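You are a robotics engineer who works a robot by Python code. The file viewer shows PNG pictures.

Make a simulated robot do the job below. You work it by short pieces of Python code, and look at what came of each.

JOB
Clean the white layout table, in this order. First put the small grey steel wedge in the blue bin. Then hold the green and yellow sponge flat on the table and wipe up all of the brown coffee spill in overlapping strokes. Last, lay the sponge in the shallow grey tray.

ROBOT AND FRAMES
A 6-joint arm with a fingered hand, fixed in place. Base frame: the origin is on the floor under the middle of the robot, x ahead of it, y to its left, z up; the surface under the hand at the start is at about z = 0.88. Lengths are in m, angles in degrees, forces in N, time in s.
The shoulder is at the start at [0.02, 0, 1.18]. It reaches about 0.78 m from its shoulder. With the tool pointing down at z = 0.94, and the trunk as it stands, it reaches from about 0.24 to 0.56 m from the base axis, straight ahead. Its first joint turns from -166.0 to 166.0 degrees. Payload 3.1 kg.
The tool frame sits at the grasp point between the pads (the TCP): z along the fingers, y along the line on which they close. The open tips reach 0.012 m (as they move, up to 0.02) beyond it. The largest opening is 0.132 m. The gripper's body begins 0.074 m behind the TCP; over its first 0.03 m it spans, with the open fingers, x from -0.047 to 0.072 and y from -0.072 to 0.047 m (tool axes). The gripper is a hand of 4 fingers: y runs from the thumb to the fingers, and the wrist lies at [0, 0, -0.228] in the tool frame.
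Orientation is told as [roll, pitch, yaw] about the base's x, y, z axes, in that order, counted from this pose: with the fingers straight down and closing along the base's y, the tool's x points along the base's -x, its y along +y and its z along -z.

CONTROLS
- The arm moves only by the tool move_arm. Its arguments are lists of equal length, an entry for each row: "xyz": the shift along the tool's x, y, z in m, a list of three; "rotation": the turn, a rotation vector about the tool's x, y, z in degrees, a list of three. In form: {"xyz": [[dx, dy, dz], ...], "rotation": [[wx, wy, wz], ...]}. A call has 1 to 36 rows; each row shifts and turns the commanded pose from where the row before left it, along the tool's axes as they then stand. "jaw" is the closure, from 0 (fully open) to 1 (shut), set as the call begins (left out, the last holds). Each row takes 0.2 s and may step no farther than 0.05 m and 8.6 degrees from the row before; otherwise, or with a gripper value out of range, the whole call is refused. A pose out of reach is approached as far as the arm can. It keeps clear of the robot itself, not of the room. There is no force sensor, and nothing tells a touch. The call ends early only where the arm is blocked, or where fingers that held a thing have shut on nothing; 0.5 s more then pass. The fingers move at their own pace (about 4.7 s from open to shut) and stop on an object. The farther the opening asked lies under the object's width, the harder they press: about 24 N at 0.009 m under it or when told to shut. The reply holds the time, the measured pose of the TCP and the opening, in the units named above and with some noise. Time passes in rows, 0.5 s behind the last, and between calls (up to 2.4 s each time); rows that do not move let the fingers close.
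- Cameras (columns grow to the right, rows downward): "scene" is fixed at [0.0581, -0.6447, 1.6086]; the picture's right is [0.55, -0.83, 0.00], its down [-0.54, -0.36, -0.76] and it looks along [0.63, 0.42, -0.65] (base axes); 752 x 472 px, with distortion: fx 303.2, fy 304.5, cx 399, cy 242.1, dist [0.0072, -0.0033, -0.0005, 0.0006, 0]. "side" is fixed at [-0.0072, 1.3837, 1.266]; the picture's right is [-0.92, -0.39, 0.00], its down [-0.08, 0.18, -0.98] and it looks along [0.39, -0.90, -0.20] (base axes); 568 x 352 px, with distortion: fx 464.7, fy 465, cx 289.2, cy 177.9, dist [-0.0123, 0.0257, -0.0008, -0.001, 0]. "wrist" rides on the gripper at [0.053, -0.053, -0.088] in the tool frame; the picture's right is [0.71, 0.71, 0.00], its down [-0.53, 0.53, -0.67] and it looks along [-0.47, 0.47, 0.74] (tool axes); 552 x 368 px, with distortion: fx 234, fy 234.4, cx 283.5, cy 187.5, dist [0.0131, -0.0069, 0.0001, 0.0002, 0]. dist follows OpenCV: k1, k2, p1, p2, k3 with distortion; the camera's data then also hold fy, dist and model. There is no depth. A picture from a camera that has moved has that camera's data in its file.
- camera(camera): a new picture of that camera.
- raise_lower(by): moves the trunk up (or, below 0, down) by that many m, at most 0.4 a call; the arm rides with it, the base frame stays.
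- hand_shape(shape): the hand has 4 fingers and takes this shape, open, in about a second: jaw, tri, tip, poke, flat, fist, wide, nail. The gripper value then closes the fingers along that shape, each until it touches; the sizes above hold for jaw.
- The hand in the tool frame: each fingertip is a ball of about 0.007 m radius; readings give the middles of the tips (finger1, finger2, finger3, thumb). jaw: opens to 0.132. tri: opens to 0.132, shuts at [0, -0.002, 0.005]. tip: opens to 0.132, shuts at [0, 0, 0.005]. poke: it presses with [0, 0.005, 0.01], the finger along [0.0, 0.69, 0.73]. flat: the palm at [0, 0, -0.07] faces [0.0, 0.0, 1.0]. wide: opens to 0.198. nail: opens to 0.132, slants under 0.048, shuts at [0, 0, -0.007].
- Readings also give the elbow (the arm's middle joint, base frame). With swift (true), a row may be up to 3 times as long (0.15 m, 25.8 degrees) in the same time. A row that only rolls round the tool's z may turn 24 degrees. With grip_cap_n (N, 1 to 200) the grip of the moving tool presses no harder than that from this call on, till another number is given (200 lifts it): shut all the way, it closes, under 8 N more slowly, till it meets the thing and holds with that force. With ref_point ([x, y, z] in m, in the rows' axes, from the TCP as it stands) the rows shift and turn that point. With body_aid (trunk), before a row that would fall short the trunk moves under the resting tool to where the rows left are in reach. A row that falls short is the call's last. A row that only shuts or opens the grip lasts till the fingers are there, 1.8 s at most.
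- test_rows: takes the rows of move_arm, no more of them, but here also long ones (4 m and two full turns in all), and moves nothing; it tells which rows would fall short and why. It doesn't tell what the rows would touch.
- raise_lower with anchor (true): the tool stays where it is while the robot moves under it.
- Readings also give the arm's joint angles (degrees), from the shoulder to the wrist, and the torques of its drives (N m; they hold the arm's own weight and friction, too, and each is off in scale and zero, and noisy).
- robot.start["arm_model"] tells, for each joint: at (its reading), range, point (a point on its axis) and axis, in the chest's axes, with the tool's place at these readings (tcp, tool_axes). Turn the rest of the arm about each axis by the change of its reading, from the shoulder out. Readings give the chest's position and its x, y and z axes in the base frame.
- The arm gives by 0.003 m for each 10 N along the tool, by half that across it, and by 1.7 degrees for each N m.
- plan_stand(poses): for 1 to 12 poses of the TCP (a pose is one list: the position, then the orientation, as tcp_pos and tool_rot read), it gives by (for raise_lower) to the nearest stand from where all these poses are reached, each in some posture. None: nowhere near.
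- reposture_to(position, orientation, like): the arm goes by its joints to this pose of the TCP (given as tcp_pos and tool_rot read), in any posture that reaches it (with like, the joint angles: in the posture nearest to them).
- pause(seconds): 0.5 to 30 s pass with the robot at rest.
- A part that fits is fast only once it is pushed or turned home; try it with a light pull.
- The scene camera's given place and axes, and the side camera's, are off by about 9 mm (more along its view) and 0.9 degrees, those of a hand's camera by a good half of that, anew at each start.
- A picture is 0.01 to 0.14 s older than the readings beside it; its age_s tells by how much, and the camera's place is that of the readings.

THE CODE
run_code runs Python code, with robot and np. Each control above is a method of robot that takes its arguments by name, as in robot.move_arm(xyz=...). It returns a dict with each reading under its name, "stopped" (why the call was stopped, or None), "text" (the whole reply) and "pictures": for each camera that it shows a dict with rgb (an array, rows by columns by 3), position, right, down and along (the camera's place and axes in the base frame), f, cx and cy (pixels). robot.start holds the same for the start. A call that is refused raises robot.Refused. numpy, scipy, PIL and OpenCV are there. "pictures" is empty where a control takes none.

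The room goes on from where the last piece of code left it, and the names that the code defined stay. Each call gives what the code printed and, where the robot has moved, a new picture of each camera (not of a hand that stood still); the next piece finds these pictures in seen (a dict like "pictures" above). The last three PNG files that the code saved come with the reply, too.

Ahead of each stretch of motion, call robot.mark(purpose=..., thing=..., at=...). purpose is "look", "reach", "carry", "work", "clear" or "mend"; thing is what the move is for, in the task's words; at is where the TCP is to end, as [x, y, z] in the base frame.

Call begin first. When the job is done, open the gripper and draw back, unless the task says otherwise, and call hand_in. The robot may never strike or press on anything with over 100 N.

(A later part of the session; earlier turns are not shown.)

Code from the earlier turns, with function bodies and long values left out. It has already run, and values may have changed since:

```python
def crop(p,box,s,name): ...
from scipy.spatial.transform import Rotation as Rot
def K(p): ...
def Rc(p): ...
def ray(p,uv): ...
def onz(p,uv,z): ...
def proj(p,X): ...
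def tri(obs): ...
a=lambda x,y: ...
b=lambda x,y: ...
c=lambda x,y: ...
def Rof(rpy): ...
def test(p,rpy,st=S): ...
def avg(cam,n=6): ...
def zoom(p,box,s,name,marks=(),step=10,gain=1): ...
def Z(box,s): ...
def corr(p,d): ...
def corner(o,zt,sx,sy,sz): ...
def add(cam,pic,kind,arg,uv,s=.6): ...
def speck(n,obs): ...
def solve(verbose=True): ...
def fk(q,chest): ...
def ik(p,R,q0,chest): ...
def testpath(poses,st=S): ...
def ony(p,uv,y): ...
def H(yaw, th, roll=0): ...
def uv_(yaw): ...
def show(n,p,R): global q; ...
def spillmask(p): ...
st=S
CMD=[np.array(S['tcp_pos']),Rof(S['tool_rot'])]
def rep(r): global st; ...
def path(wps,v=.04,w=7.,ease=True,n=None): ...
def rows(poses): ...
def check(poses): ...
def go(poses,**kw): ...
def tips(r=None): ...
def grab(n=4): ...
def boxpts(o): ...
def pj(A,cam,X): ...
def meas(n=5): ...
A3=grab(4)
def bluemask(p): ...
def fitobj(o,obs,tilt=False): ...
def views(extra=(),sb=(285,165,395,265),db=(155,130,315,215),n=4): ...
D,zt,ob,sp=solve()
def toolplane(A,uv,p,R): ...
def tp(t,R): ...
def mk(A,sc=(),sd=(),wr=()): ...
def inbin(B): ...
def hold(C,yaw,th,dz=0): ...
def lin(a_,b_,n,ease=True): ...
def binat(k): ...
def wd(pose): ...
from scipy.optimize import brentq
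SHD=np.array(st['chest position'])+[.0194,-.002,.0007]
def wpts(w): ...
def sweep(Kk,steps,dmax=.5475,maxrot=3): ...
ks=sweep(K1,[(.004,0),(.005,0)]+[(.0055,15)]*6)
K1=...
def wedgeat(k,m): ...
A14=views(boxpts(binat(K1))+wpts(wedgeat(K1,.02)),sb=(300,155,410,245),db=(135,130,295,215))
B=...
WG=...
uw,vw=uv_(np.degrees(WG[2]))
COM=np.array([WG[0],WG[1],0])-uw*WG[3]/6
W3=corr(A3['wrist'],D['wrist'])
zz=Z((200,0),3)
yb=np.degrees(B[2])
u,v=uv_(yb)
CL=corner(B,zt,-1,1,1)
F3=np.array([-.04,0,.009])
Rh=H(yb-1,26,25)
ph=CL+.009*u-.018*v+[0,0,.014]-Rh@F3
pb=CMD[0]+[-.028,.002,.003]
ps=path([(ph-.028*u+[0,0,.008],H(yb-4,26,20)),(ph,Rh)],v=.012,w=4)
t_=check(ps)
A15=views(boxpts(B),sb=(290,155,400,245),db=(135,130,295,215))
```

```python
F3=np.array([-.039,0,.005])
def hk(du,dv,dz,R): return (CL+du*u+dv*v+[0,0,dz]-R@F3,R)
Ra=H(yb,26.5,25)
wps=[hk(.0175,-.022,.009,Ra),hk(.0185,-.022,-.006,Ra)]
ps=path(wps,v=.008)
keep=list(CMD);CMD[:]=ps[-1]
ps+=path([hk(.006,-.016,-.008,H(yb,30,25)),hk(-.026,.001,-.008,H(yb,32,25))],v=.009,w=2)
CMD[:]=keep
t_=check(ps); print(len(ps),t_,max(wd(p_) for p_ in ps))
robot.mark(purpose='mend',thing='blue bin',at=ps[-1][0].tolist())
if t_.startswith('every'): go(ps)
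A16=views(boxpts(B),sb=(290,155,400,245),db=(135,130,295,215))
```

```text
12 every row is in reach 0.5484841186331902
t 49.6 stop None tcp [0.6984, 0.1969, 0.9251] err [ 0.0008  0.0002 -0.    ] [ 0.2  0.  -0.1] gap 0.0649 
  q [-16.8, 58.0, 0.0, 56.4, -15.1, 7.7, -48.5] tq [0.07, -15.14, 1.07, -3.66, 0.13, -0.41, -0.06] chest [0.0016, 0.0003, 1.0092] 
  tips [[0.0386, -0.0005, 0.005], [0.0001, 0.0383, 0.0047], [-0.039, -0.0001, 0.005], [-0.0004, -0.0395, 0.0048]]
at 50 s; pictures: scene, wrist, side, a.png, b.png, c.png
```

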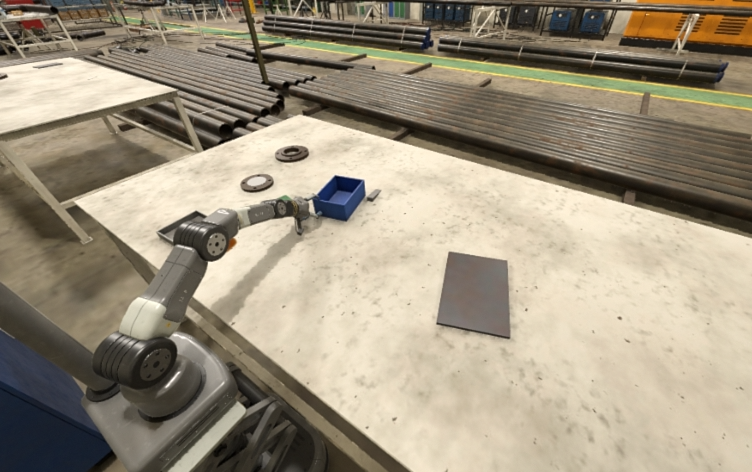

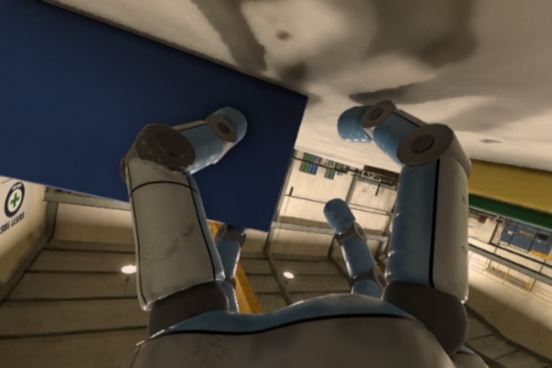

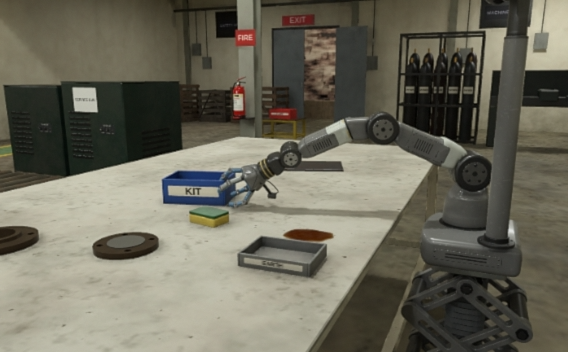

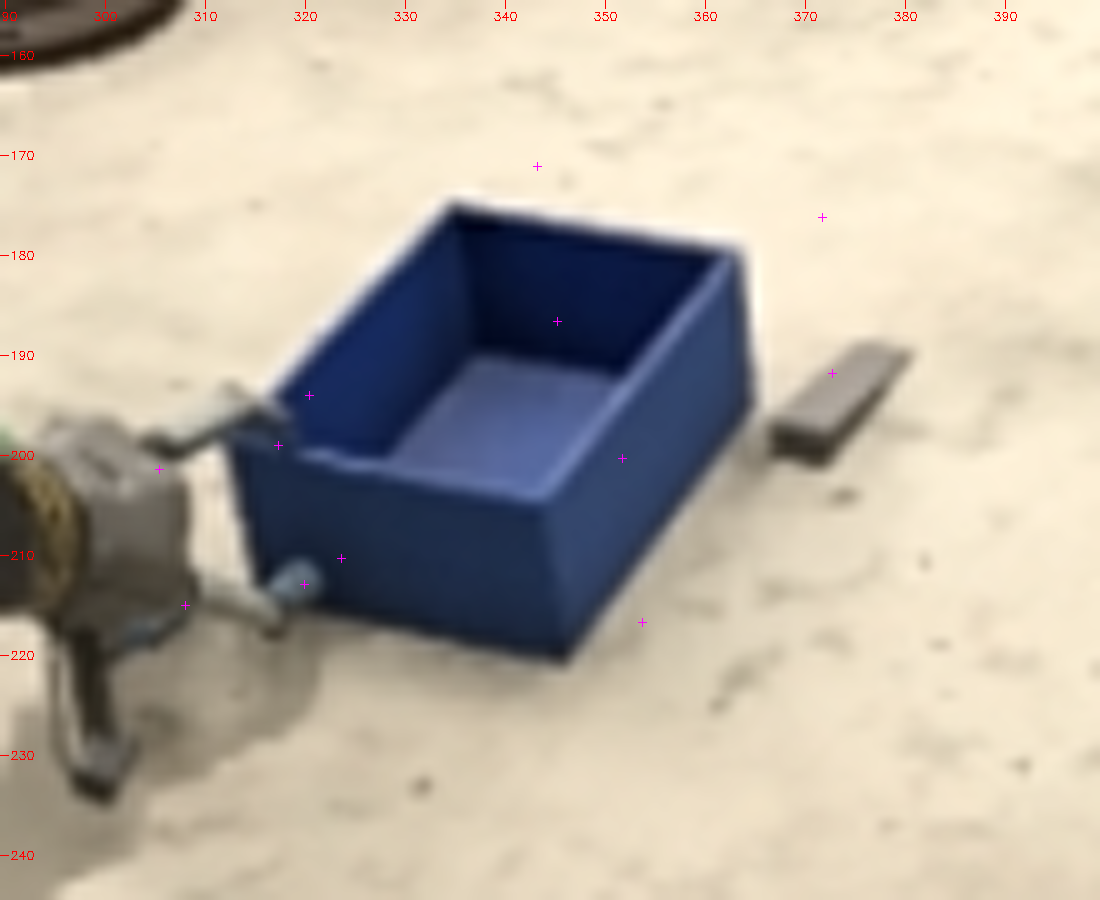

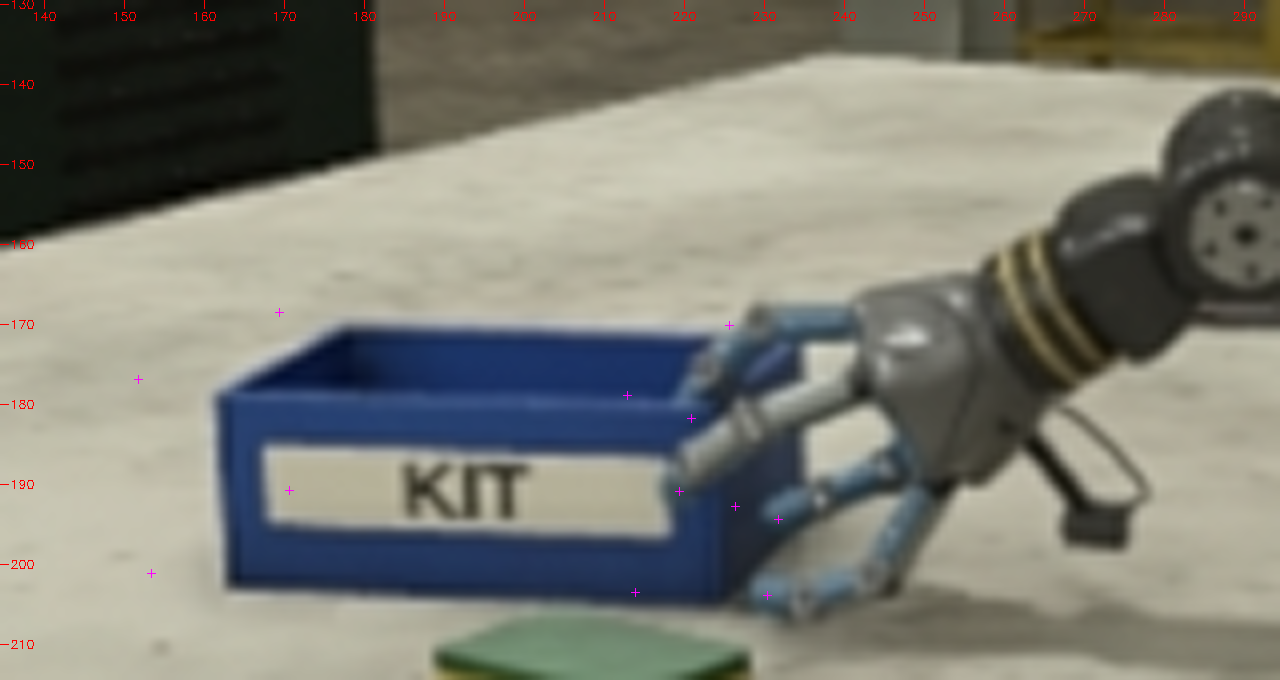

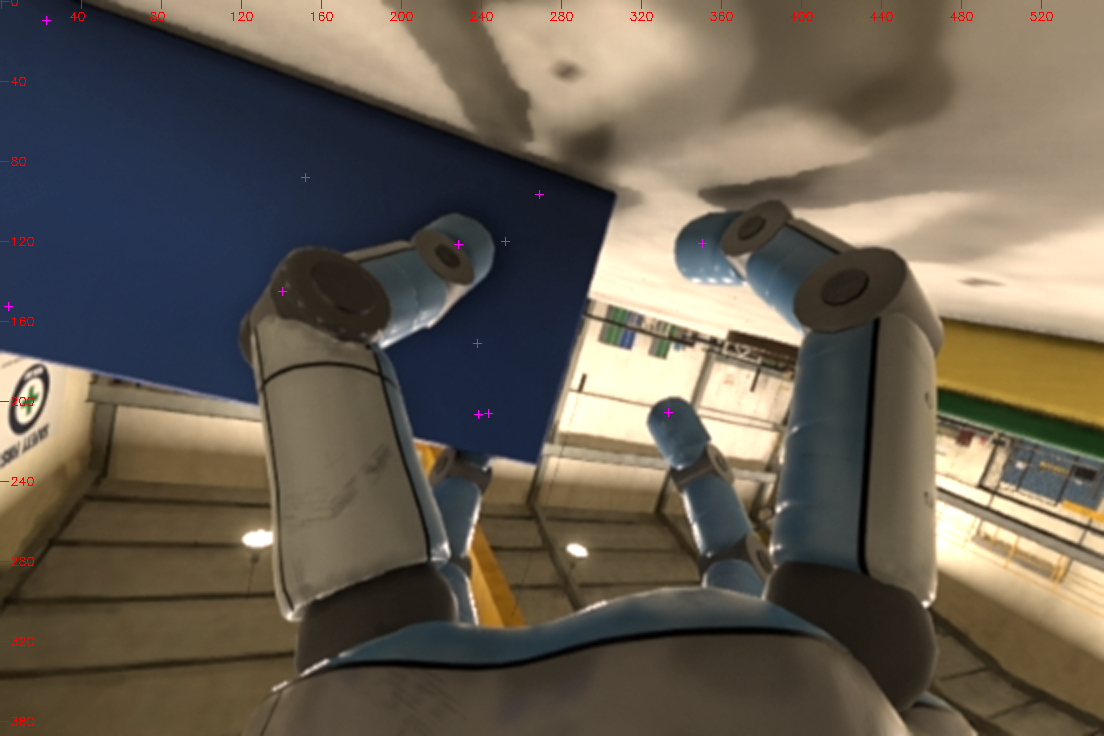

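```python
z1=Z((290,155),10)
B=fitobj(B,mk(A16,[((1,-1,1),(745,245)),((1,1,1),(451,198)),((-1,-1,0),(567,667)),((-1,-1,1),(544,500)),((1,-1,0),(759,405))],
 [((1,-1,1),(345,322)),((1,1,1),(213,396)),((1,1,0),(226,589)),((-1,1,0),(725,608))],[((-1,1,1),(538,465)),((-1,1,0),(616,193))]))
WG=fitobj(WG,mk(A16,[((1,1,0),(866,338)),((1,-1,0),(918,350)),((-1,-1,0),(827,470)),((-1,1,0),(770,456)),((-1,1,1),(767,423)),((-1,-1,1),(823,434))]))
uw,vw=uv_(np.degrees(WG[2])); COM=np.array([WG[0],WG[1],0])-uw*WG[3]/6
print(inbin(B))
from scipy.optimize import fsolve
def fshape(rho,z=.005):
    def J(x):
        an=np.cumsum([x[0],-x[1],-x[1]/3]); return np.array([.035,-.073])+np.r_[[[0,0]],np.cumsum(np.c_[np.sin(an),np.cos(an)]*np.array([[.042],[.028],[.018]]),0)]
    return J(fsolve(lambda x:J(x)[-1]-[rho,z],[.5,.7]))
def handpts(rho):
    J=fshape(rho); L=np.concatenate([np.linspace(J[i],J[i+1],15) for i in range(3)])
    return [np.c_[L[:,0]*d[0],L[:,0]*d[1],L[:,1]] for d in((1,0),(0,1),(-1,0),(0,-1))]
CAMP=np.array([[.072,-.055,-.088],[.055,-.072,-.088],[.075,-.06,-.105],[.06,-.075,-.105]])
def sdbox(P,lo,hi):
    d=np.maximum(np.array(lo)-P,P-np.array(hi)); return np.linalg.norm(np.maximum(d,0),axis=1)+np.minimum(d.max(1),0)
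def dshort(P): return sdbox(P,[0,0,0],[.005,.1377,.0785]).min()-.007
def dright(P): return sdbox(P,[0,0,0],[.199,.005,.0785]).min()-.007
# check the model on the present hook
u,v=uv_(np.degrees(B[2])); CR=corner(B,zt,-1,-1,0); Mb=np.array([u,v,[0,0,1]])
print([round(dshort((np.array(st['tcp_pos'])+f_@Rof(st['tool_rot']).T-CR)@Mb.T),4) for f_ in handpts(.039)], fshape(.039))
def fork(rho,th,phi,d,vv=.017):
    HP=handpts(rho)
    def place(g):
        R=H(g,th,90+phi); p=np.array([0,vv,.0785-d])-R@HP[1][-1]
        du=brentq(lambda x:dshort(p+[x,0,0]+HP[1]@R.T),.008,.05); return p+[du,0,0],R,du
    g=brentq(lambda g:(lambda p,R,_:(p+R@HP[0][-1])[0]+.007)(*place(g)),-5,45)
    p,R,du=place(g); T=[p+f_@R.T for f_ in HP]; Wp=p-.228*R[:,2]-[.199,0,0]
    rr=np.sqrt(.5475**2-(zt+Wp[2]-1.01)**2); rc=[]
    for al in(0,7,15,25,40):
        w=Rot.from_euler('z',-al,degrees=True).apply(Wp); rc.append(round(np.sqrt(rr**2-w[1]**2)-w[0],3))
    print(rho,th,phi,d,'gam %.1f du %.4f lever %.3f pushz %.3f'%(g,du,T[0][-1][1]-vv,T[0][-1][2]),'clr hook-right %.4f right %.4f bottom %.4f table %.3f'%(dright(T[1]),min(dright(T[2]),dshort(T[2])),dshort(T[3]),min(t[:,2].min() for t in T)-.008),rc)
    return p,R,g
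for rho in(.035,.04,.045):
    for th in(20,25,30):
        for phi in(20,30,40):
            try: fork(rho,th,phi,.008)
            except Exception as e: print(rho,th,phi,e)
```

```text
fit [0.8214 0.1583] yaw 15.6  res [-0.1  0.8  0.4  0.5 -0.2 -0.  -0.4  0.2 -0.2  0.4 -0.6  0.4 -0.1 -0.4 -0.2  0.4 -0.6  0.  -0.7  0.3  0.4 -1. ]
fit [0.9599 0.088 ] yaw 13.2  res [ 0.2  0.5 -0.4  0.1 -0.6 -0.2  0.6  0.3  0.6 -0.3 -0.3 -0.4]
[[-0.0226  0.0867  0.0107]
 [ 0.0047  0.1047  0.0545]
 [ 0.0139  0.0531  0.0704]
 [-0.014   0.0346  0.0266]]
[np.float64(0.0222), np.float64(0.0295), np.float64(-0.0029), np.float64(0.0069)] [[ 0.035  -0.073 ]
 [ 0.0567 -0.037 ]
 [ 0.0487 -0.0102]
 [ 0.039   0.005 ]]
0.035 20 20 0.008 gam 23.7 du 0.0176 lever 0.038 pushz 0.051 clr hook-right -0.0001 right 0.0013 bottom 0.0057 table -0.004 [np.float64(0.941), np.float64(0.949), np.float64(0.946), np.float64(0.924), np.float64(0.853)]
0.035 20 30 0.008 gam 25.2 du 0.0173 lever 0.041 pushz 0.058 clr hook-right -0.0016 right -0.0054 bottom 0.0093 table 0.002 [np.float64(0.94), np.float64(0.949), np.float64(0.946), np.float64(0.923), np.float64(0.853)]
0.035 20 40 0.008 gam 27.6 du 0.0171 lever 0.043 pushz 0.066 clr hook-right -0.0033 right -0.0093 bottom 0.0130 table 0.010 [np.float64(0.938), np.float64(0.947), np.float64(0.945), np.float64(0.924), np.float64(0.856)]
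0.035 25 20 0.008 gam 20.0 du 0.0167 lever 0.039 pushz 0.052 clr hook-right 0.0009 right 0.0021 bottom 0.0107 table 0.000 [np.float64(0.943), np.float64(0.948), np.float64(0.942), np.float64(0.914), np.float64(0.838)]
0.035 25 30 0.008 gam 22.7 du 0.0164 lever 0.042 pushz 0.059 clr hook-right -0.0007 right -0.0044 bottom 0.0137 table 0.006 [np.float64(0.941), np.float64(0.947), np.float64(0.941), np.float64(0.916), np.float64(0.841)]
0.035 25 40 0.008 gam 25.9 du 0.0162 lever 0.044 pushz 0.067 clr hook-right -0.0024 right -0.0063 bottom 0.0169 table 0.013 [np.float64(0.937), np.float64(0.944), np.float64(0.94), np.float64(0.917), np.float64(0.846)]
0.035 30 20 0.008 gam 16.5 du 0.0158 lever 0.040 pushz 0.052 clr hook-right 0.0016 right 0.0024 bottom 0.0156 table 0.004 [np.float64(0.941), np.float64(0.943), np.float64(0.933), np.float64(0.902), np.float64(0.821)]
0.035 30 30 0.008 gam 20.2 du 0.0156 lever 0.043 pushz 0.059 clr hook-right 0.0001 right -0.0029 bottom 0.0180 table 0.009 [np.float64(0.938), np.float64(0.942), np.float64(0.933), np.float64(0.905), np.float64(0.828)]
0.035 30 40 0.008 gam 24.4 du 0.0153 lever 0.044 pushz 0.067 clr hook-right -0.0016 right -0.0016 bottom 0.0207 table 0.016 [np.float64(0.933), np.float64(0.939), np.float64(0.933), np.float64(0.908), np.float64(0.835)]
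0.04 20 20 0.008 gam 21.1 du 0.0191 lever 0.045 pushz 0.048 clr hook-right -0.0001 right 0.0046 bottom 0.0078 table -0.011 [np.float64(0.946), np.float64(0.952), np.float64(0.946), np.float64(0.92), np.float64(0.844)]
0.04 20 30 0.008 gam 23.0 du 0.0189 lever 0.048 pushz 0.057 clr hook-right -0.0016 right -0.0032 bottom 0.0115 table -0.005 [np.float64(0.945), np.float64(0.951), np.float64(0.946), np.float64(0.92), np.float64(0.845)]
0.04 20 40 0.008 gam 26.0 du 0.0192 lever 0.050 pushz 0.066 clr hook-right -0.0033 right -0.0092 bottom 0.0152 table 0.003 [np.float64(0.941), np.float64(0.949), np.float64(0.945), np.float64(0.921), np.float64(0.849)]
0.04 25 20 0.008 gam 17.4 du 0.0180 lever 0.046 pushz 0.049 clr hook-right 0.0010 right 0.0053 bottom 0.0135 table -0.007 [np.float64(0.948), np.float64(0.951), np.float64(0.941), np.float64(0.911), np.float64(0.829)]
0.04 25 30 0.008 gam 20.3 du 0.0178 lever 0.049 pushz 0.057 clr hook-right -0.0006 right -0.0022 bottom 0.0166 table -0.001 [np.float64(0.946), np.float64(0.95), np.float64(0.941), np.float64(0.912), np.float64(0.833)]
0.04 25 40 0.008 gam 23.8 du 0.0176 lever 0.051 pushz 0.066 clr hook-right -0.0023 right -0.0048 bottom 0.0198 table 0.007 [np.float64(0.942), np.float64(0.947), np.float64(0.941), np.float64(0.914), np.float64(0.839)]
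0.04 30 20 0.008 gam 13.9 du 0.0169 lever 0.047 pushz 0.050 clr hook-right 0.0018 right 0.0056 bottom 0.0191 table -0.003 [np.float64(0.946), np.float64(0.946), np.float64(0.933), np.float64(0.898), np.float64(0.812)]
0.04 30 30 0.008 gam 17.9 du 0.0167 lever 0.050 pushz 0.058 clr hook-right 0.0002 right 0.0001 bottom 0.0215 table 0.002 [np.float64(0.943), np.float64(0.944), np.float64(0.933), np.float64(0.902), np.float64(0.82)]
0.04 30 40 0.008 gam 22.2 du 0.0166 lever 0.051 pushz 0.066 clr hook-right -0.0014 right 0.0007 bottom 0.0242 table 0.009 [np.float64(0.938), np.float64(0.942), np.float64(0.933), np.float64(0.905), np.float64(0.827)]
0.045 20 20 0.008 gam 19.9 du 0.0213 lever 0.051 pushz 0.045 clr hook-right -0.0002 right 0.0080 bottom 0.0117 table -0.019 [np.float64(0.948), np.float64(0.953), np.float64(0.945), np.float64(0.917), np.float64(0.839)]
0.045 20 30 0.008 gam 22.3 du 0.0215 lever 0.055 pushz 0.055 clr hook-right -0.0018 right -0.0008 bottom 0.0134 table -0.012 [np.float64(0.946), np.float64(0.951), np.float64(0.945), np.float64(0.918), np.float64(0.841)]
0.045 20 40 0.008 gam 25.4 du 0.0219 lever 0.056 pushz 0.065 clr hook-right -0.0035 right -0.0093 bottom 0.0172 table -0.003 [np.float64(0.943), np.float64(0.949), np.float64(0.944), np.float64(0.919), np.float64(0.845)]
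0.045 25 20 0.008 gam 15.7 du 0.0195 lever 0.052 pushz 0.046 clr hook-right 0.0010 right 0.0085 bottom 0.0170 table -0.014 [np.float64(0.951), np.float64(0.952), np.float64(0.94), np.float64(0.907), np.float64(0.823)]
0.045 25 30 0.008 gam 18.8 du 0.0194 lever 0.056 pushz 0.056 clr hook-right -0.0006 right -0.0000 bottom 0.0193 table -0.008 [np.float64(0.949), np.float64(0.951), np.float64(0.941), np.float64(0.909), np.float64(0.827)]
0.045 25 40 0.008 gam 22.6 du 0.0196 lever 0.058 pushz 0.065 clr hook-right -0.0023 right -0.0040 bottom 0.0226 table 0.000 [np.float64(0.945), np.float64(0.949), np.float64(0.94), np.float64(0.912), np.float64(0.833)]
0.045 30 20 0.008 gam 12.1 du 0.0183 lever 0.054 pushz 0.047 clr hook-right 0.0019 right 0.0089 bottom 0.0227 table -0.011 [np.float64(0.949), np.float64(0.947), np.float64(0.932), np.float64(0.895), np.float64(0.806)]
0.045 30 30 0.008 gam 16.3 du 0.0182 lever 0.057 pushz 0.056 clr hook-right 0.0003 right 0.0030 bottom 0.0249 table -0.005 [np.float64(0.946), np.float64(0.946), np.float64(0.933), np.float64(0.899), np.float64(0.813)]
0.045 30 40 0.008 gam 20.7 du 0.0180 lever 0.058 pushz 0.066 clr hook-right -0.0013 right 0.0026 bottom 0.0277 table 0.003 [np.float64(0.942), np.float64(0.944), np.float64(0.933), np.float64(0.902), np.float64(0.821)]
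at 50 s; pictures: none, as the robot has not moved
```

```python
yb=np.degrees(B[2]); tip=CMD[0]+CMD[1]@F3; R1=CMD[1]
t1=tip-.012*u+.022*v
F2=np.array([0,.039,.005]); Rf=H(10+25,29,127)
CRp=CR-.021*u+.02*v
th_=CRp+.016*uv_(10)[0]+.02*uv_(10)[1]+[0,0,.0785+.016]
ps=path([(t1-R1@F3,R1)],v=.008)
keep=list(CMD);CMD[:]=ps[-1]
pa=t1+[.001,-.002,.034]-R1@F3; pb=th_-Rf@F2
ps+=path([(pa,R1),((pa+pb)/2+[-.014,0,.004],H(24,31,80)),(pb,Rf)],v=.02,w=8)
CMD[:]=keep
ch=np.array(st['chest position']); q=np.array(st['joint angles'])
u2,v2=uv_(10); M2=np.array([u2,v2,[0,0,1]])
for p_,R_ in ps:
    show('',p_,R_); print('     ',[round(min(dshort(x),dright(x)),3) for x in[(p_+f_@R_.T-CRp)@M2.T for f_ in handpts(.039)]],((p_+CAMP@R_.T)[:,2].min()-zt).round(3))
t_=check(ps); print(len(ps),t_)
```

```text
[0.6954 0.1989 0.9251] d 0.512 [-17.  58.   0.  57. -19.   8. -44.] 0.0
      [np.float64(0.011), np.float64(0.014), np.float64(0.005), np.float64(-0.003)] 0.015
 [0.6911 0.2034 0.9251] d 0.509 [-18.  57.   0.  58. -25.   8. -38.] 0.0
      [np.float64(0.015), np.float64(0.019), np.float64(0.002), np.float64(0.0)] 0.015
 [0.6867 0.2079 0.9251] d 0.506 [-19.  56.   0.  60. -31.   7. -32.] 0.0
      [np.float64(0.02), np.float64(0.024), np.float64(-0.002), np.float64(0.004)] 0.015
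 [0.6823 0.2124 0.9251] d 0.504 [-19.  56.   0.  61. -38.   7. -24.] 0.0
      [np.float64(0.025), np.float64(0.029), np.float64(-0.005), np.float64(0.007)] 0.015
 [0.6801 0.2147 0.9251] d 0.502 [-20.  55.   0.  62. -42.   7. -21.] 0.0
      [np.float64(0.028), np.float64(0.032), np.float64(-0.006), np.float64(0.009)] 0.015
 [0.6805 0.2144 0.9376] d 0.504 [-20.  54.   0.  61. -33.   8. -29.] 0.0
      [np.float64(0.028), np.float64(0.032), np.float64(-0.0), np.float64(0.009)] 0.027
 [0.6811 0.2131 0.9576] d 0.506 [-19.  53.   0.  60. -24.  11. -38.] 0.0
      [np.float64(0.027), np.float64(0.031), np.float64(0.018), np.float64(0.008)] 0.047
 [0.681  0.2106 0.9592] d 0.506 [-19.  52.   0.  60. -16.  11. -42.] 0.0
      [np.float64(0.027), np.float64(0.029), np.float64(0.018), np.float64(0.01)] 0.048
 [0.6805 0.2053 0.9592] d 0.504 [-18.  52.   0.  61.  -4.  10. -47.] 0.0
      [np.float64(0.028), np.float64(0.024), np.float64(0.015), np.float64(0.014)] 0.048
 [0.6797 0.1977 0.9593] d 0.502 [-16.  51.   0.  62.  11.  10. -54.] 0.0
      [np.float64(0.027), np.float64(0.018), np.float64(0.011), np.float64(0.018)] 0.049
 [0.6789 0.1887 0.9593] d 0.498 [-15.  50.   0.  64.  27.  10. -64.] 0.0
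      [np.float64(0.027), np.float64(0.017), np.float64(0.008), np.float64(0.022)] 0.048
 [0.6781 0.179  0.9593] d 0.495 [-13.  49.   0.  65.  43.  10. -73.] 0.0
      [np.float64(0.027), np.float64(0.019), np.float64(0.004), np.float64(0.026)] 0.049
 [0.6775 0.1693 0.9594] d 0.492 [-11.  49.   0.  67.  56.  12. -80.] 0.0
      [np.float64(0.028), np.float64(0.021), np.float64(0.002), np.float64(0.03)] 0.051
 [0.6773 0.1603 0.9594] d 0.490 [-10.  49.   0.  68.  66.  13. -82.] 0.0
      [np.float64(0.028), np.float64(0.023), np.float64(0.003), np.float64(0.033)] 0.054
 [0.6785 0.1516 0.9589] d 0.492 [ -8.  49.   0.  67.  67.  17. -77.] 0.0
      [np.float64(0.027), np.float64(0.022), np.float64(0.004), np.float64(0.035)] 0.06
 [0.6817 0.1427 0.9579] d 0.496 [ -6.  50.   0.  65.  67.  20. -70.] 0.0
      [np.float64(0.024), np.float64(0.021), np.float64(0.005), np.float64(0.035)] 0.067
 [0.6862 0.1334 0.9564] d 0.502 [ -4.  52.   0.  62.  67.  24. -64.] 0.0
      [np.float64(0.019), np.float64(0.019), np.float64(0.004), np.float64(0.033)] 0.073
 [0.6919 0.124  0.9546] d 0.509 [ -2.  54.   0.  58.  68.  28. -57.] 0.0
      [np.float64(0.014), np.float64(0.016), np.float64(0.002), np.float64(0.03)] 0.08
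 [0.6982 0.1142 0.9526] d 0.516 [ -1.  57.   0.  54.  68.  31. -50.] 0.0
      [np.float64(0.009), np.float64(0.013), np.float64(-0.001), np.float64(0.026)] 0.087
 [0.7014 0.1093 0.9516] d 0.520 [  0.  59.   0.  52.  68.  33. -46.] 0.0
      [np.float64(0.007), np.float64(0.012), np.float64(-0.002), np.float64(0.024)] 0.091
20 every row is in reach
at 50 s; pictures: scene, wrist, side
```

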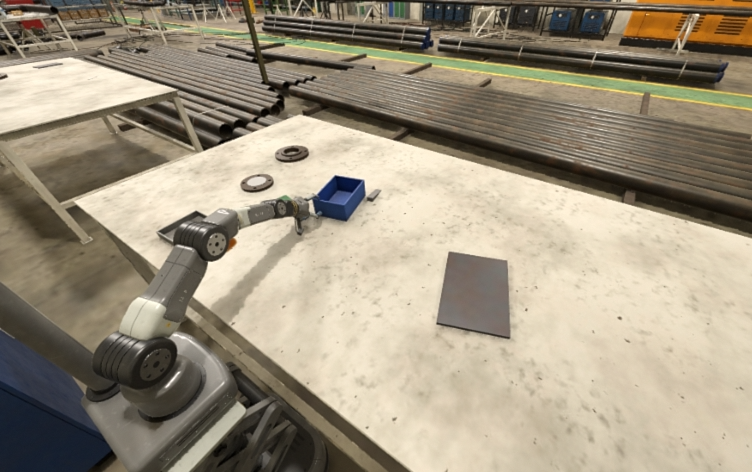

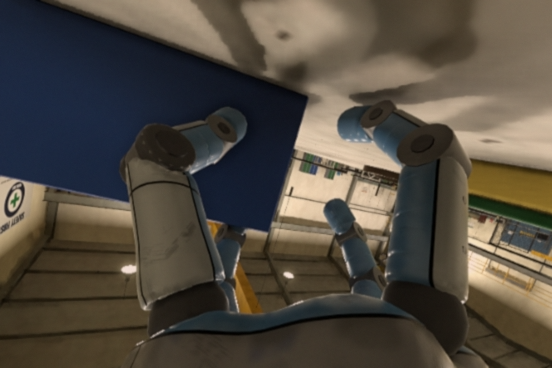

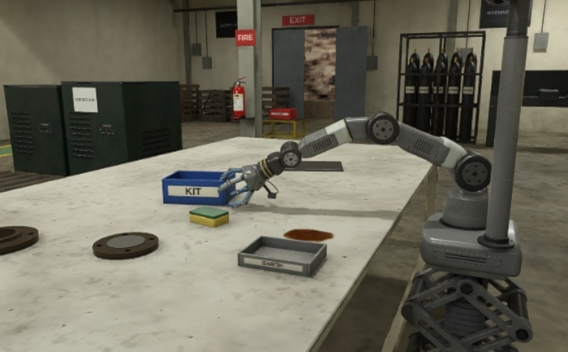

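```python
ps=path([(t1-R1@F3,R1)],v=.008)
keep=list(CMD);CMD[:]=ps[-1]
ps+=path([(pa,R1),((pa+pb)/2+[-.028,0,.004],H(24,34,80)),(pb-.016*u2,Rf)],v=.02,w=8)
CMD[:]=keep
t_=check(ps); print(len(ps),t_)
robot.mark(purpose='mend',thing='blue bin',at=ps[-1][0].tolist())
if t_.startswith('every'): go(ps)
A17=views([CRp],sb=(290,155,400,245),db=(135,130,295,215))
```

```text
20 every row is in reach
t 54.0 stop None tcp [0.6849, 0.1059, 0.953] err [-0.0008 -0.0006  0.0014] [ 0.3  0.4 -0.2] gap 0.0649 
  q [1.0, 53.6, 0.0, 60.9, 73.9, 32.4, -53.3] tq [0.8, -16.23, 1.08, -4.28, 0.47, -0.06, 0.02] chest [0.0015, -0.0001, 1.0092] 
  tips [[0.0386, -0.0005, 0.005], [0.0001, 0.0383, 0.0047], [-0.039, -0.0001, 0.005], [-0.0004, -0.0395, 0.0048]]
at 54 s; pictures: scene, wrist, side, a.png, b.png, c.png
```

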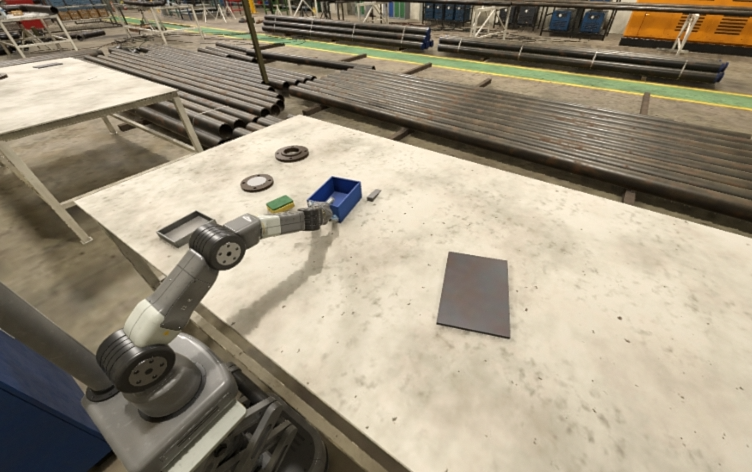

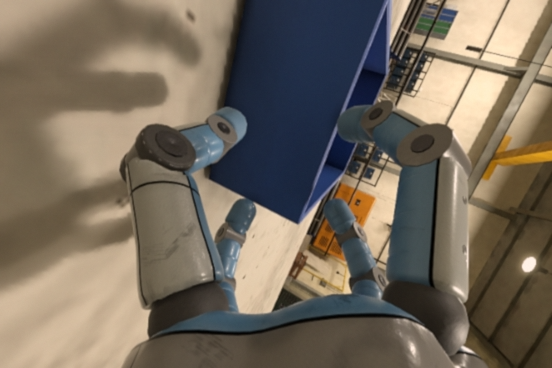

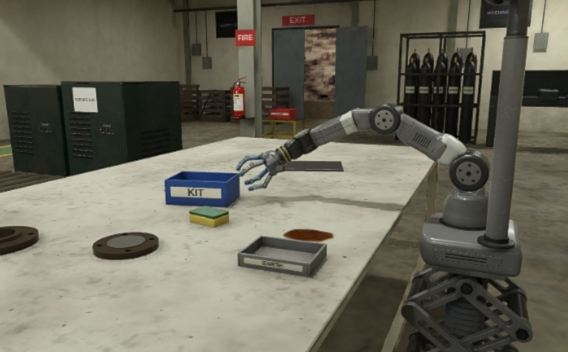

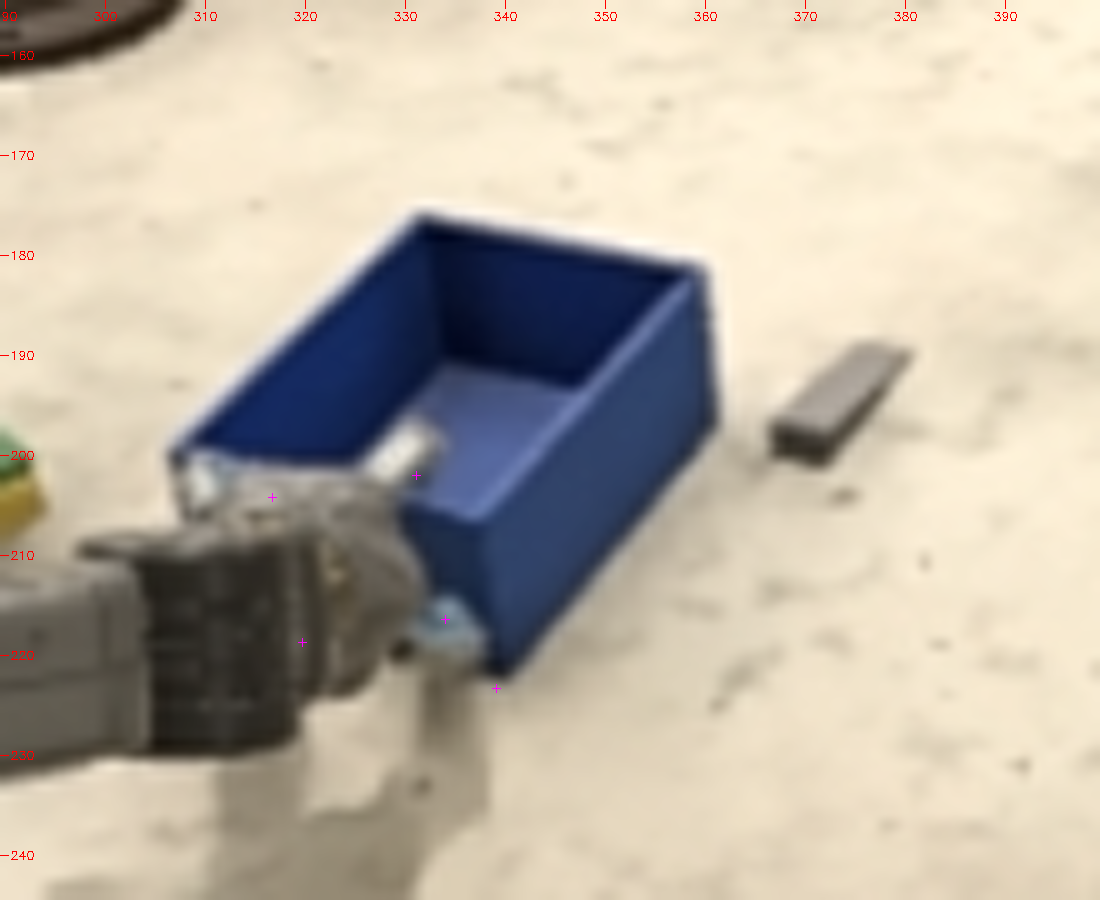

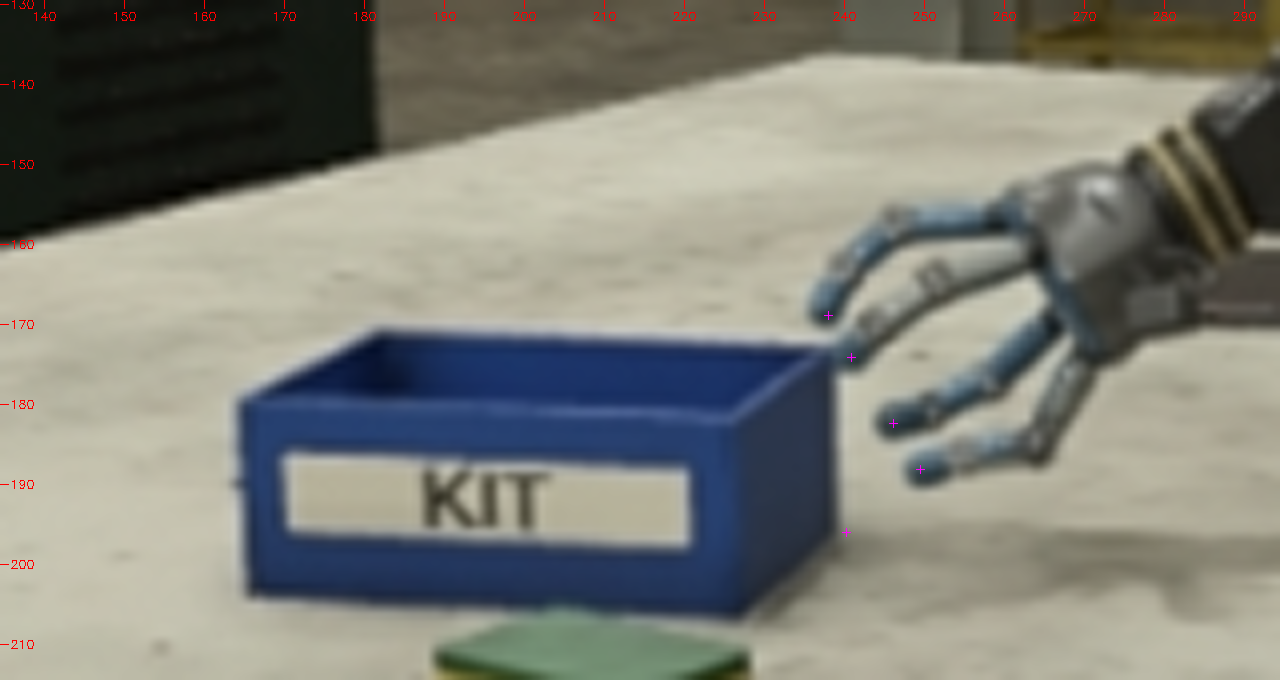

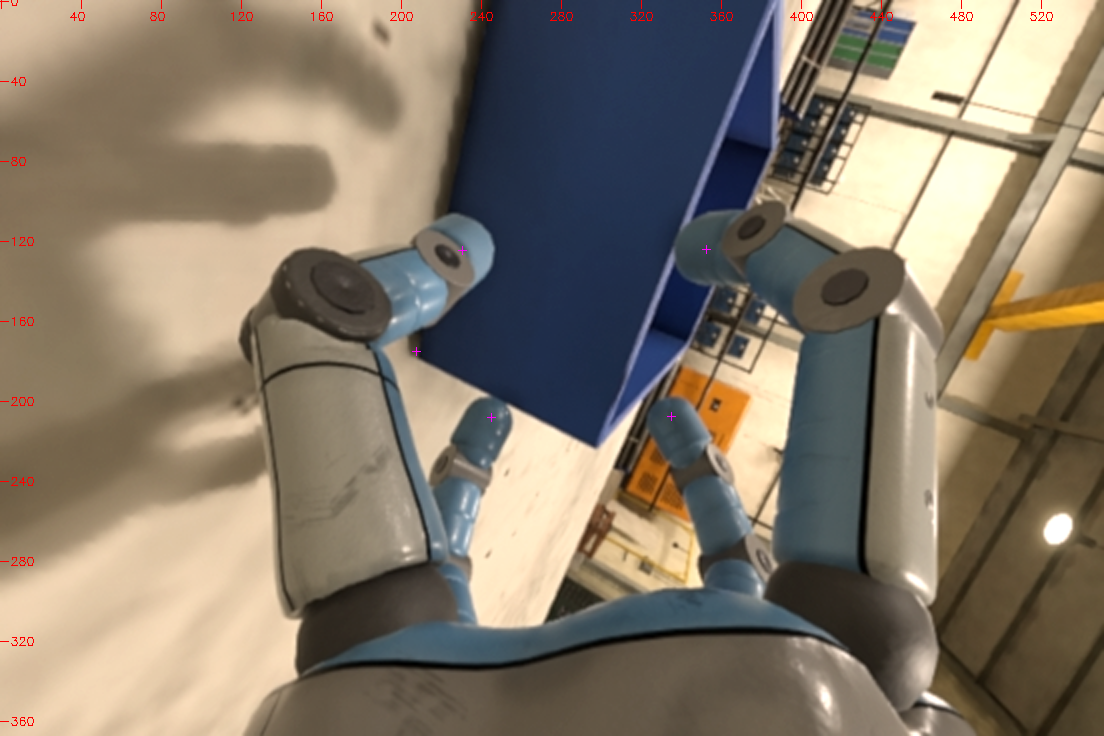

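```python
B=fitobj(B,mk(A17,[((1,-1,1),(708,265)),((1,1,1),(419,209)),((-1,-1,0),(503,685)),((-1,-1,1),(476,521)),((1,-1,0),(723,426)),((-1,1,1),(164,454))],
 [((1,-1,1),(378,328)),((1,1,1),(235,401)),((1,1,0),(246,598)),((-1,1,0),(740,620)),((-1,1,1),(731,421))],[((-1,-1,1),(596,448)),((-1,-1,0),(415,353)),((1,-1,1),(692,341))]))
yb=np.degrees(B[2]); u,v=uv_(yb); CR=corner(B,zt,-1,-1,0)
pf,Rk,gam=fork(.039,28,37,.008,.019)
HU,HV,HZ=.015,.019,zt+.0785-.009; GAM=gam-2.5
def hold(C,yaw,th,dz=0,dg=0):
    u,v=uv_(yaw); R=H(yaw+GAM+dg,th,127); t=np.r_[C[:2],HZ+dz]+(HU-B[3])*u+HV*v
    return (t-R@F2,R)
C=corner(B,zt,1,-1,0)
ps=path([hold(C+.002*u,yb,30,.022,5),hold(C+.002*u,yb,30,.001,5)],v=.009)
t_=check(ps); print(len(ps),t_,max(wd(p_) for p_ in ps))
robot.mark(purpose='reach',thing='blue bin',at=ps[-1][0].tolist())
if t_.startswith('every'): go(ps); print(inbin(B))
A18=views(boxpts(B),sb=(290,155,400,245),db=(135,130,295,215))
```

```text
fit [0.8026 0.1672] yaw 13.0  res [-0.1  0.5  0.4  0.4 -0.   0.1  0.  -0.2 -0.1  0.  -0.1 -0.8 -0.1  0.3 -0.  -0.2  0.2  0.1  0.3  0.4  0.9 -0.4  1.6 -0.5  1.2  0.3  0.3  1.6]
0.039 28 37 0.008 gam 22.0 du 0.0168 lever 0.049 pushz 0.064 clr hook-right 0.0004 right -0.0029 bottom 0.0209 table 0.007 [np.float64(0.941), np.float64(0.944), np.float64(0.936), np.float64(0.907), np.float64(0.829)]
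6 every row is in reach 0.528681511838265
t 55.4 stop None tcp [0.7034, 0.105, 0.9284] err [-0.     -0.0016  0.0004] [-0.   0.4 -0.3] gap 0.065 
  q [1.6, 63.2, 0.0, 46.8, 65.9, 36.5, -45.6] tq [0.5, -17.41, 1.06, -4.09, 0.7, -0.42, -0.07] chest [0.0014, 0.0, 1.0091] 
  tips [[0.0386, -0.0005, 0.005], [0.0001, 0.0383, 0.0047], [-0.039, -0.0001, 0.005], [-0.0004, -0.0395, 0.0048]]
[[-0.0095 -0.0035  0.0638]
 [ 0.0161 -0.0514  0.0705]
 [-0.0054 -0.0697  0.0235]
 [-0.0317 -0.0217  0.0167]]
at 55 s; pictures: scene, wrist, side, a.png, b.png, c.png
```

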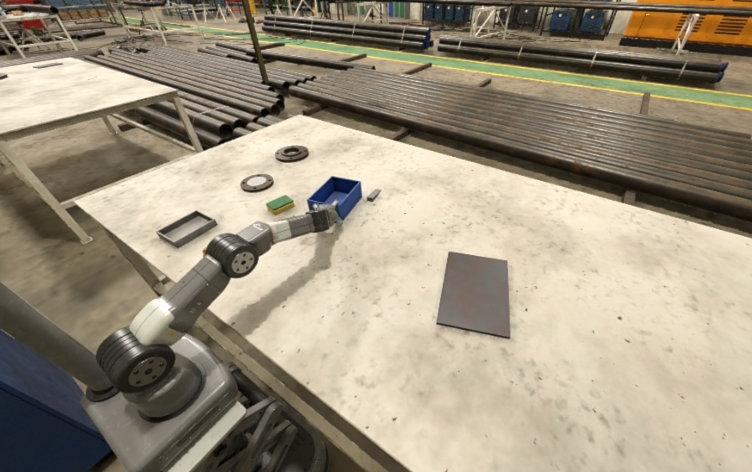

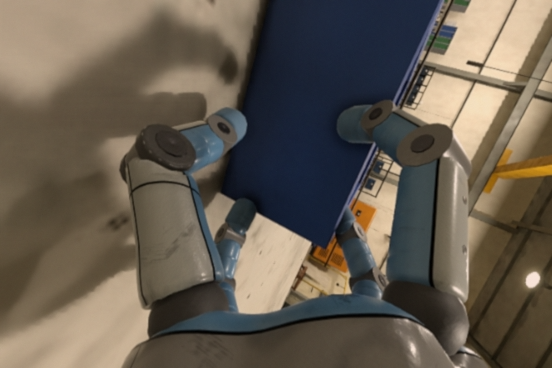

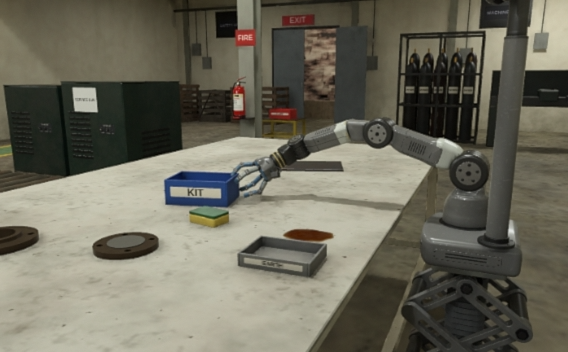

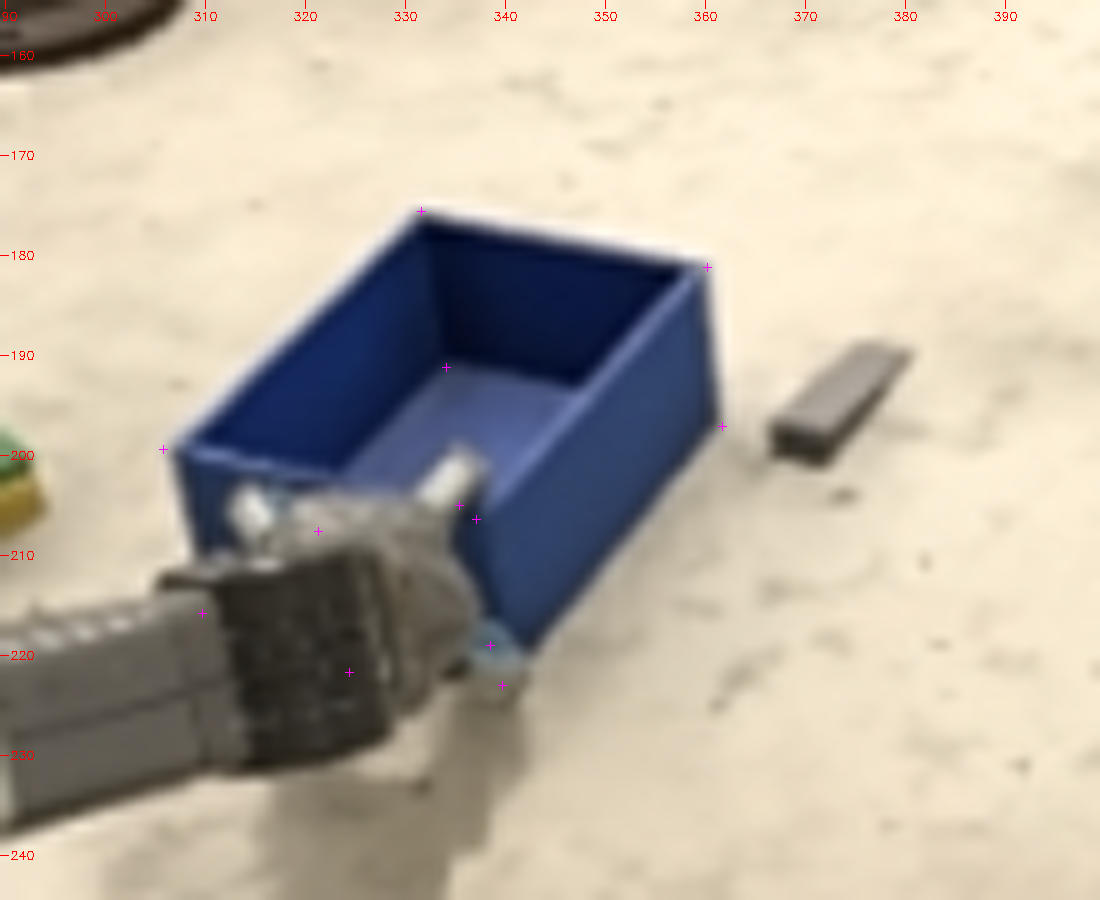

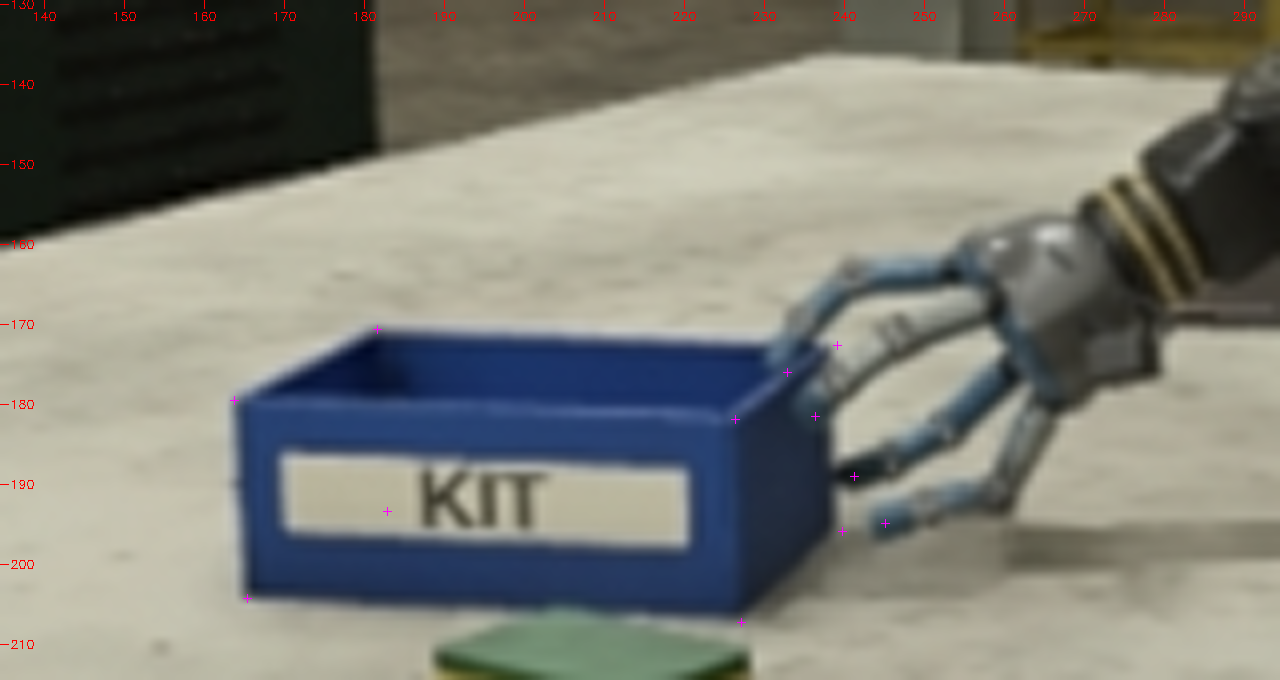

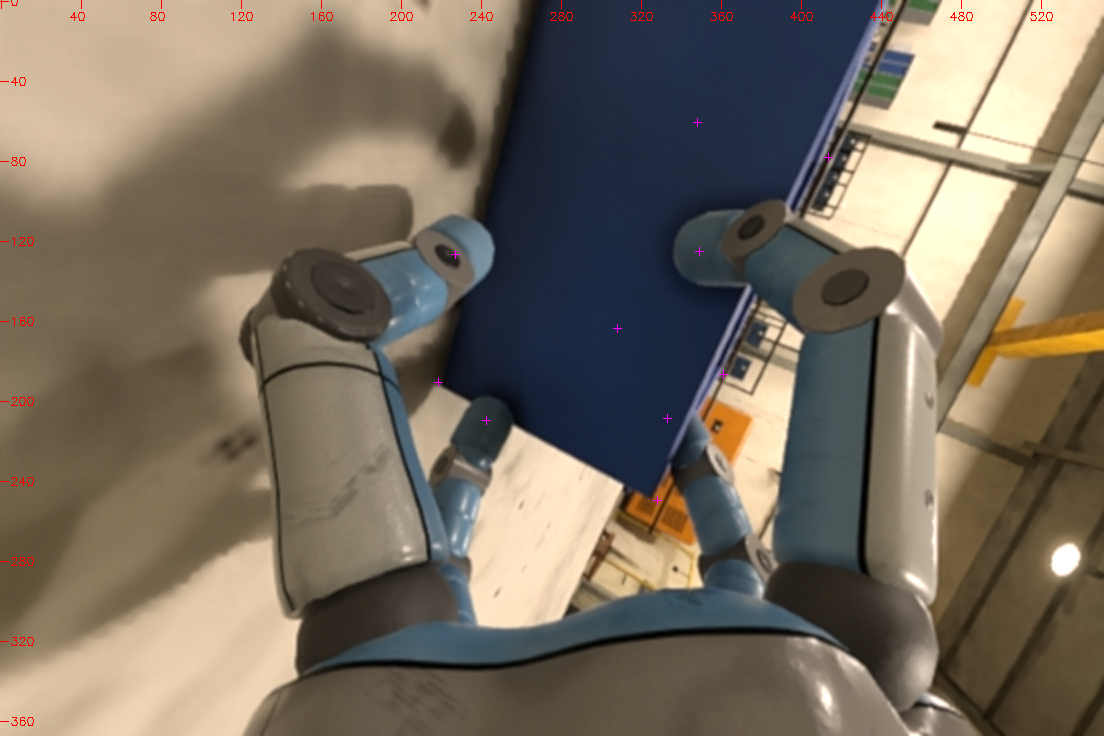

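```python
SHD=np.array(st['chest position'])+[.0194,-.002,.0007]
m=brentq(lambda m:wd(hold(COM+m*uw+.02*vw,1,28.5))-.5475,-.05,.08); print('margin',m)
C1=COM+m*uw+.02*vw
K0=[C[0]+.002,C[1],yb,30,.001,5]; K1=np.array([C1[0],C1[1],1,28.5,0,0])
ps=[hold(k[:2],*k[2:]) for k in lin(K0,K1,9)]
t_=check(ps); print(len(ps),t_)
robot.mark(purpose='reach',thing='small grey steel wedge',at=ps[-1][0].tolist())
if t_.startswith('every'): go(ps)
A19=views(boxpts(binat(K1)),sb=(290,155,400,245),db=(135,130,295,215))
```

```text
margin 0.022915868110522434
9 every row is in reach
t 57.5 stop None tcp [0.7513, 0.1394, 0.9275] err [ 0.0006 -0.0005  0.0011] [ 0.3 -0.   0. ] gap 0.0656 
  q [-7.1, 75.0, 0.0, 24.7, 32.7, 22.6, 0.0] tq [1.21, -18.16, 1.03, -3.8, 0.33, -1.2, 0.11] chest [0.0014, 0.0004, 1.0091] 
  tips [[0.0402, 0.0007, 0.0045], [0.0003, 0.0398, 0.0054], [-0.0401, 0.0005, 0.0059], [-0.0004, -0.0395, 0.0048]]
at 58 s; pictures: scene, wrist, side, a.png, b.png, c.png
```

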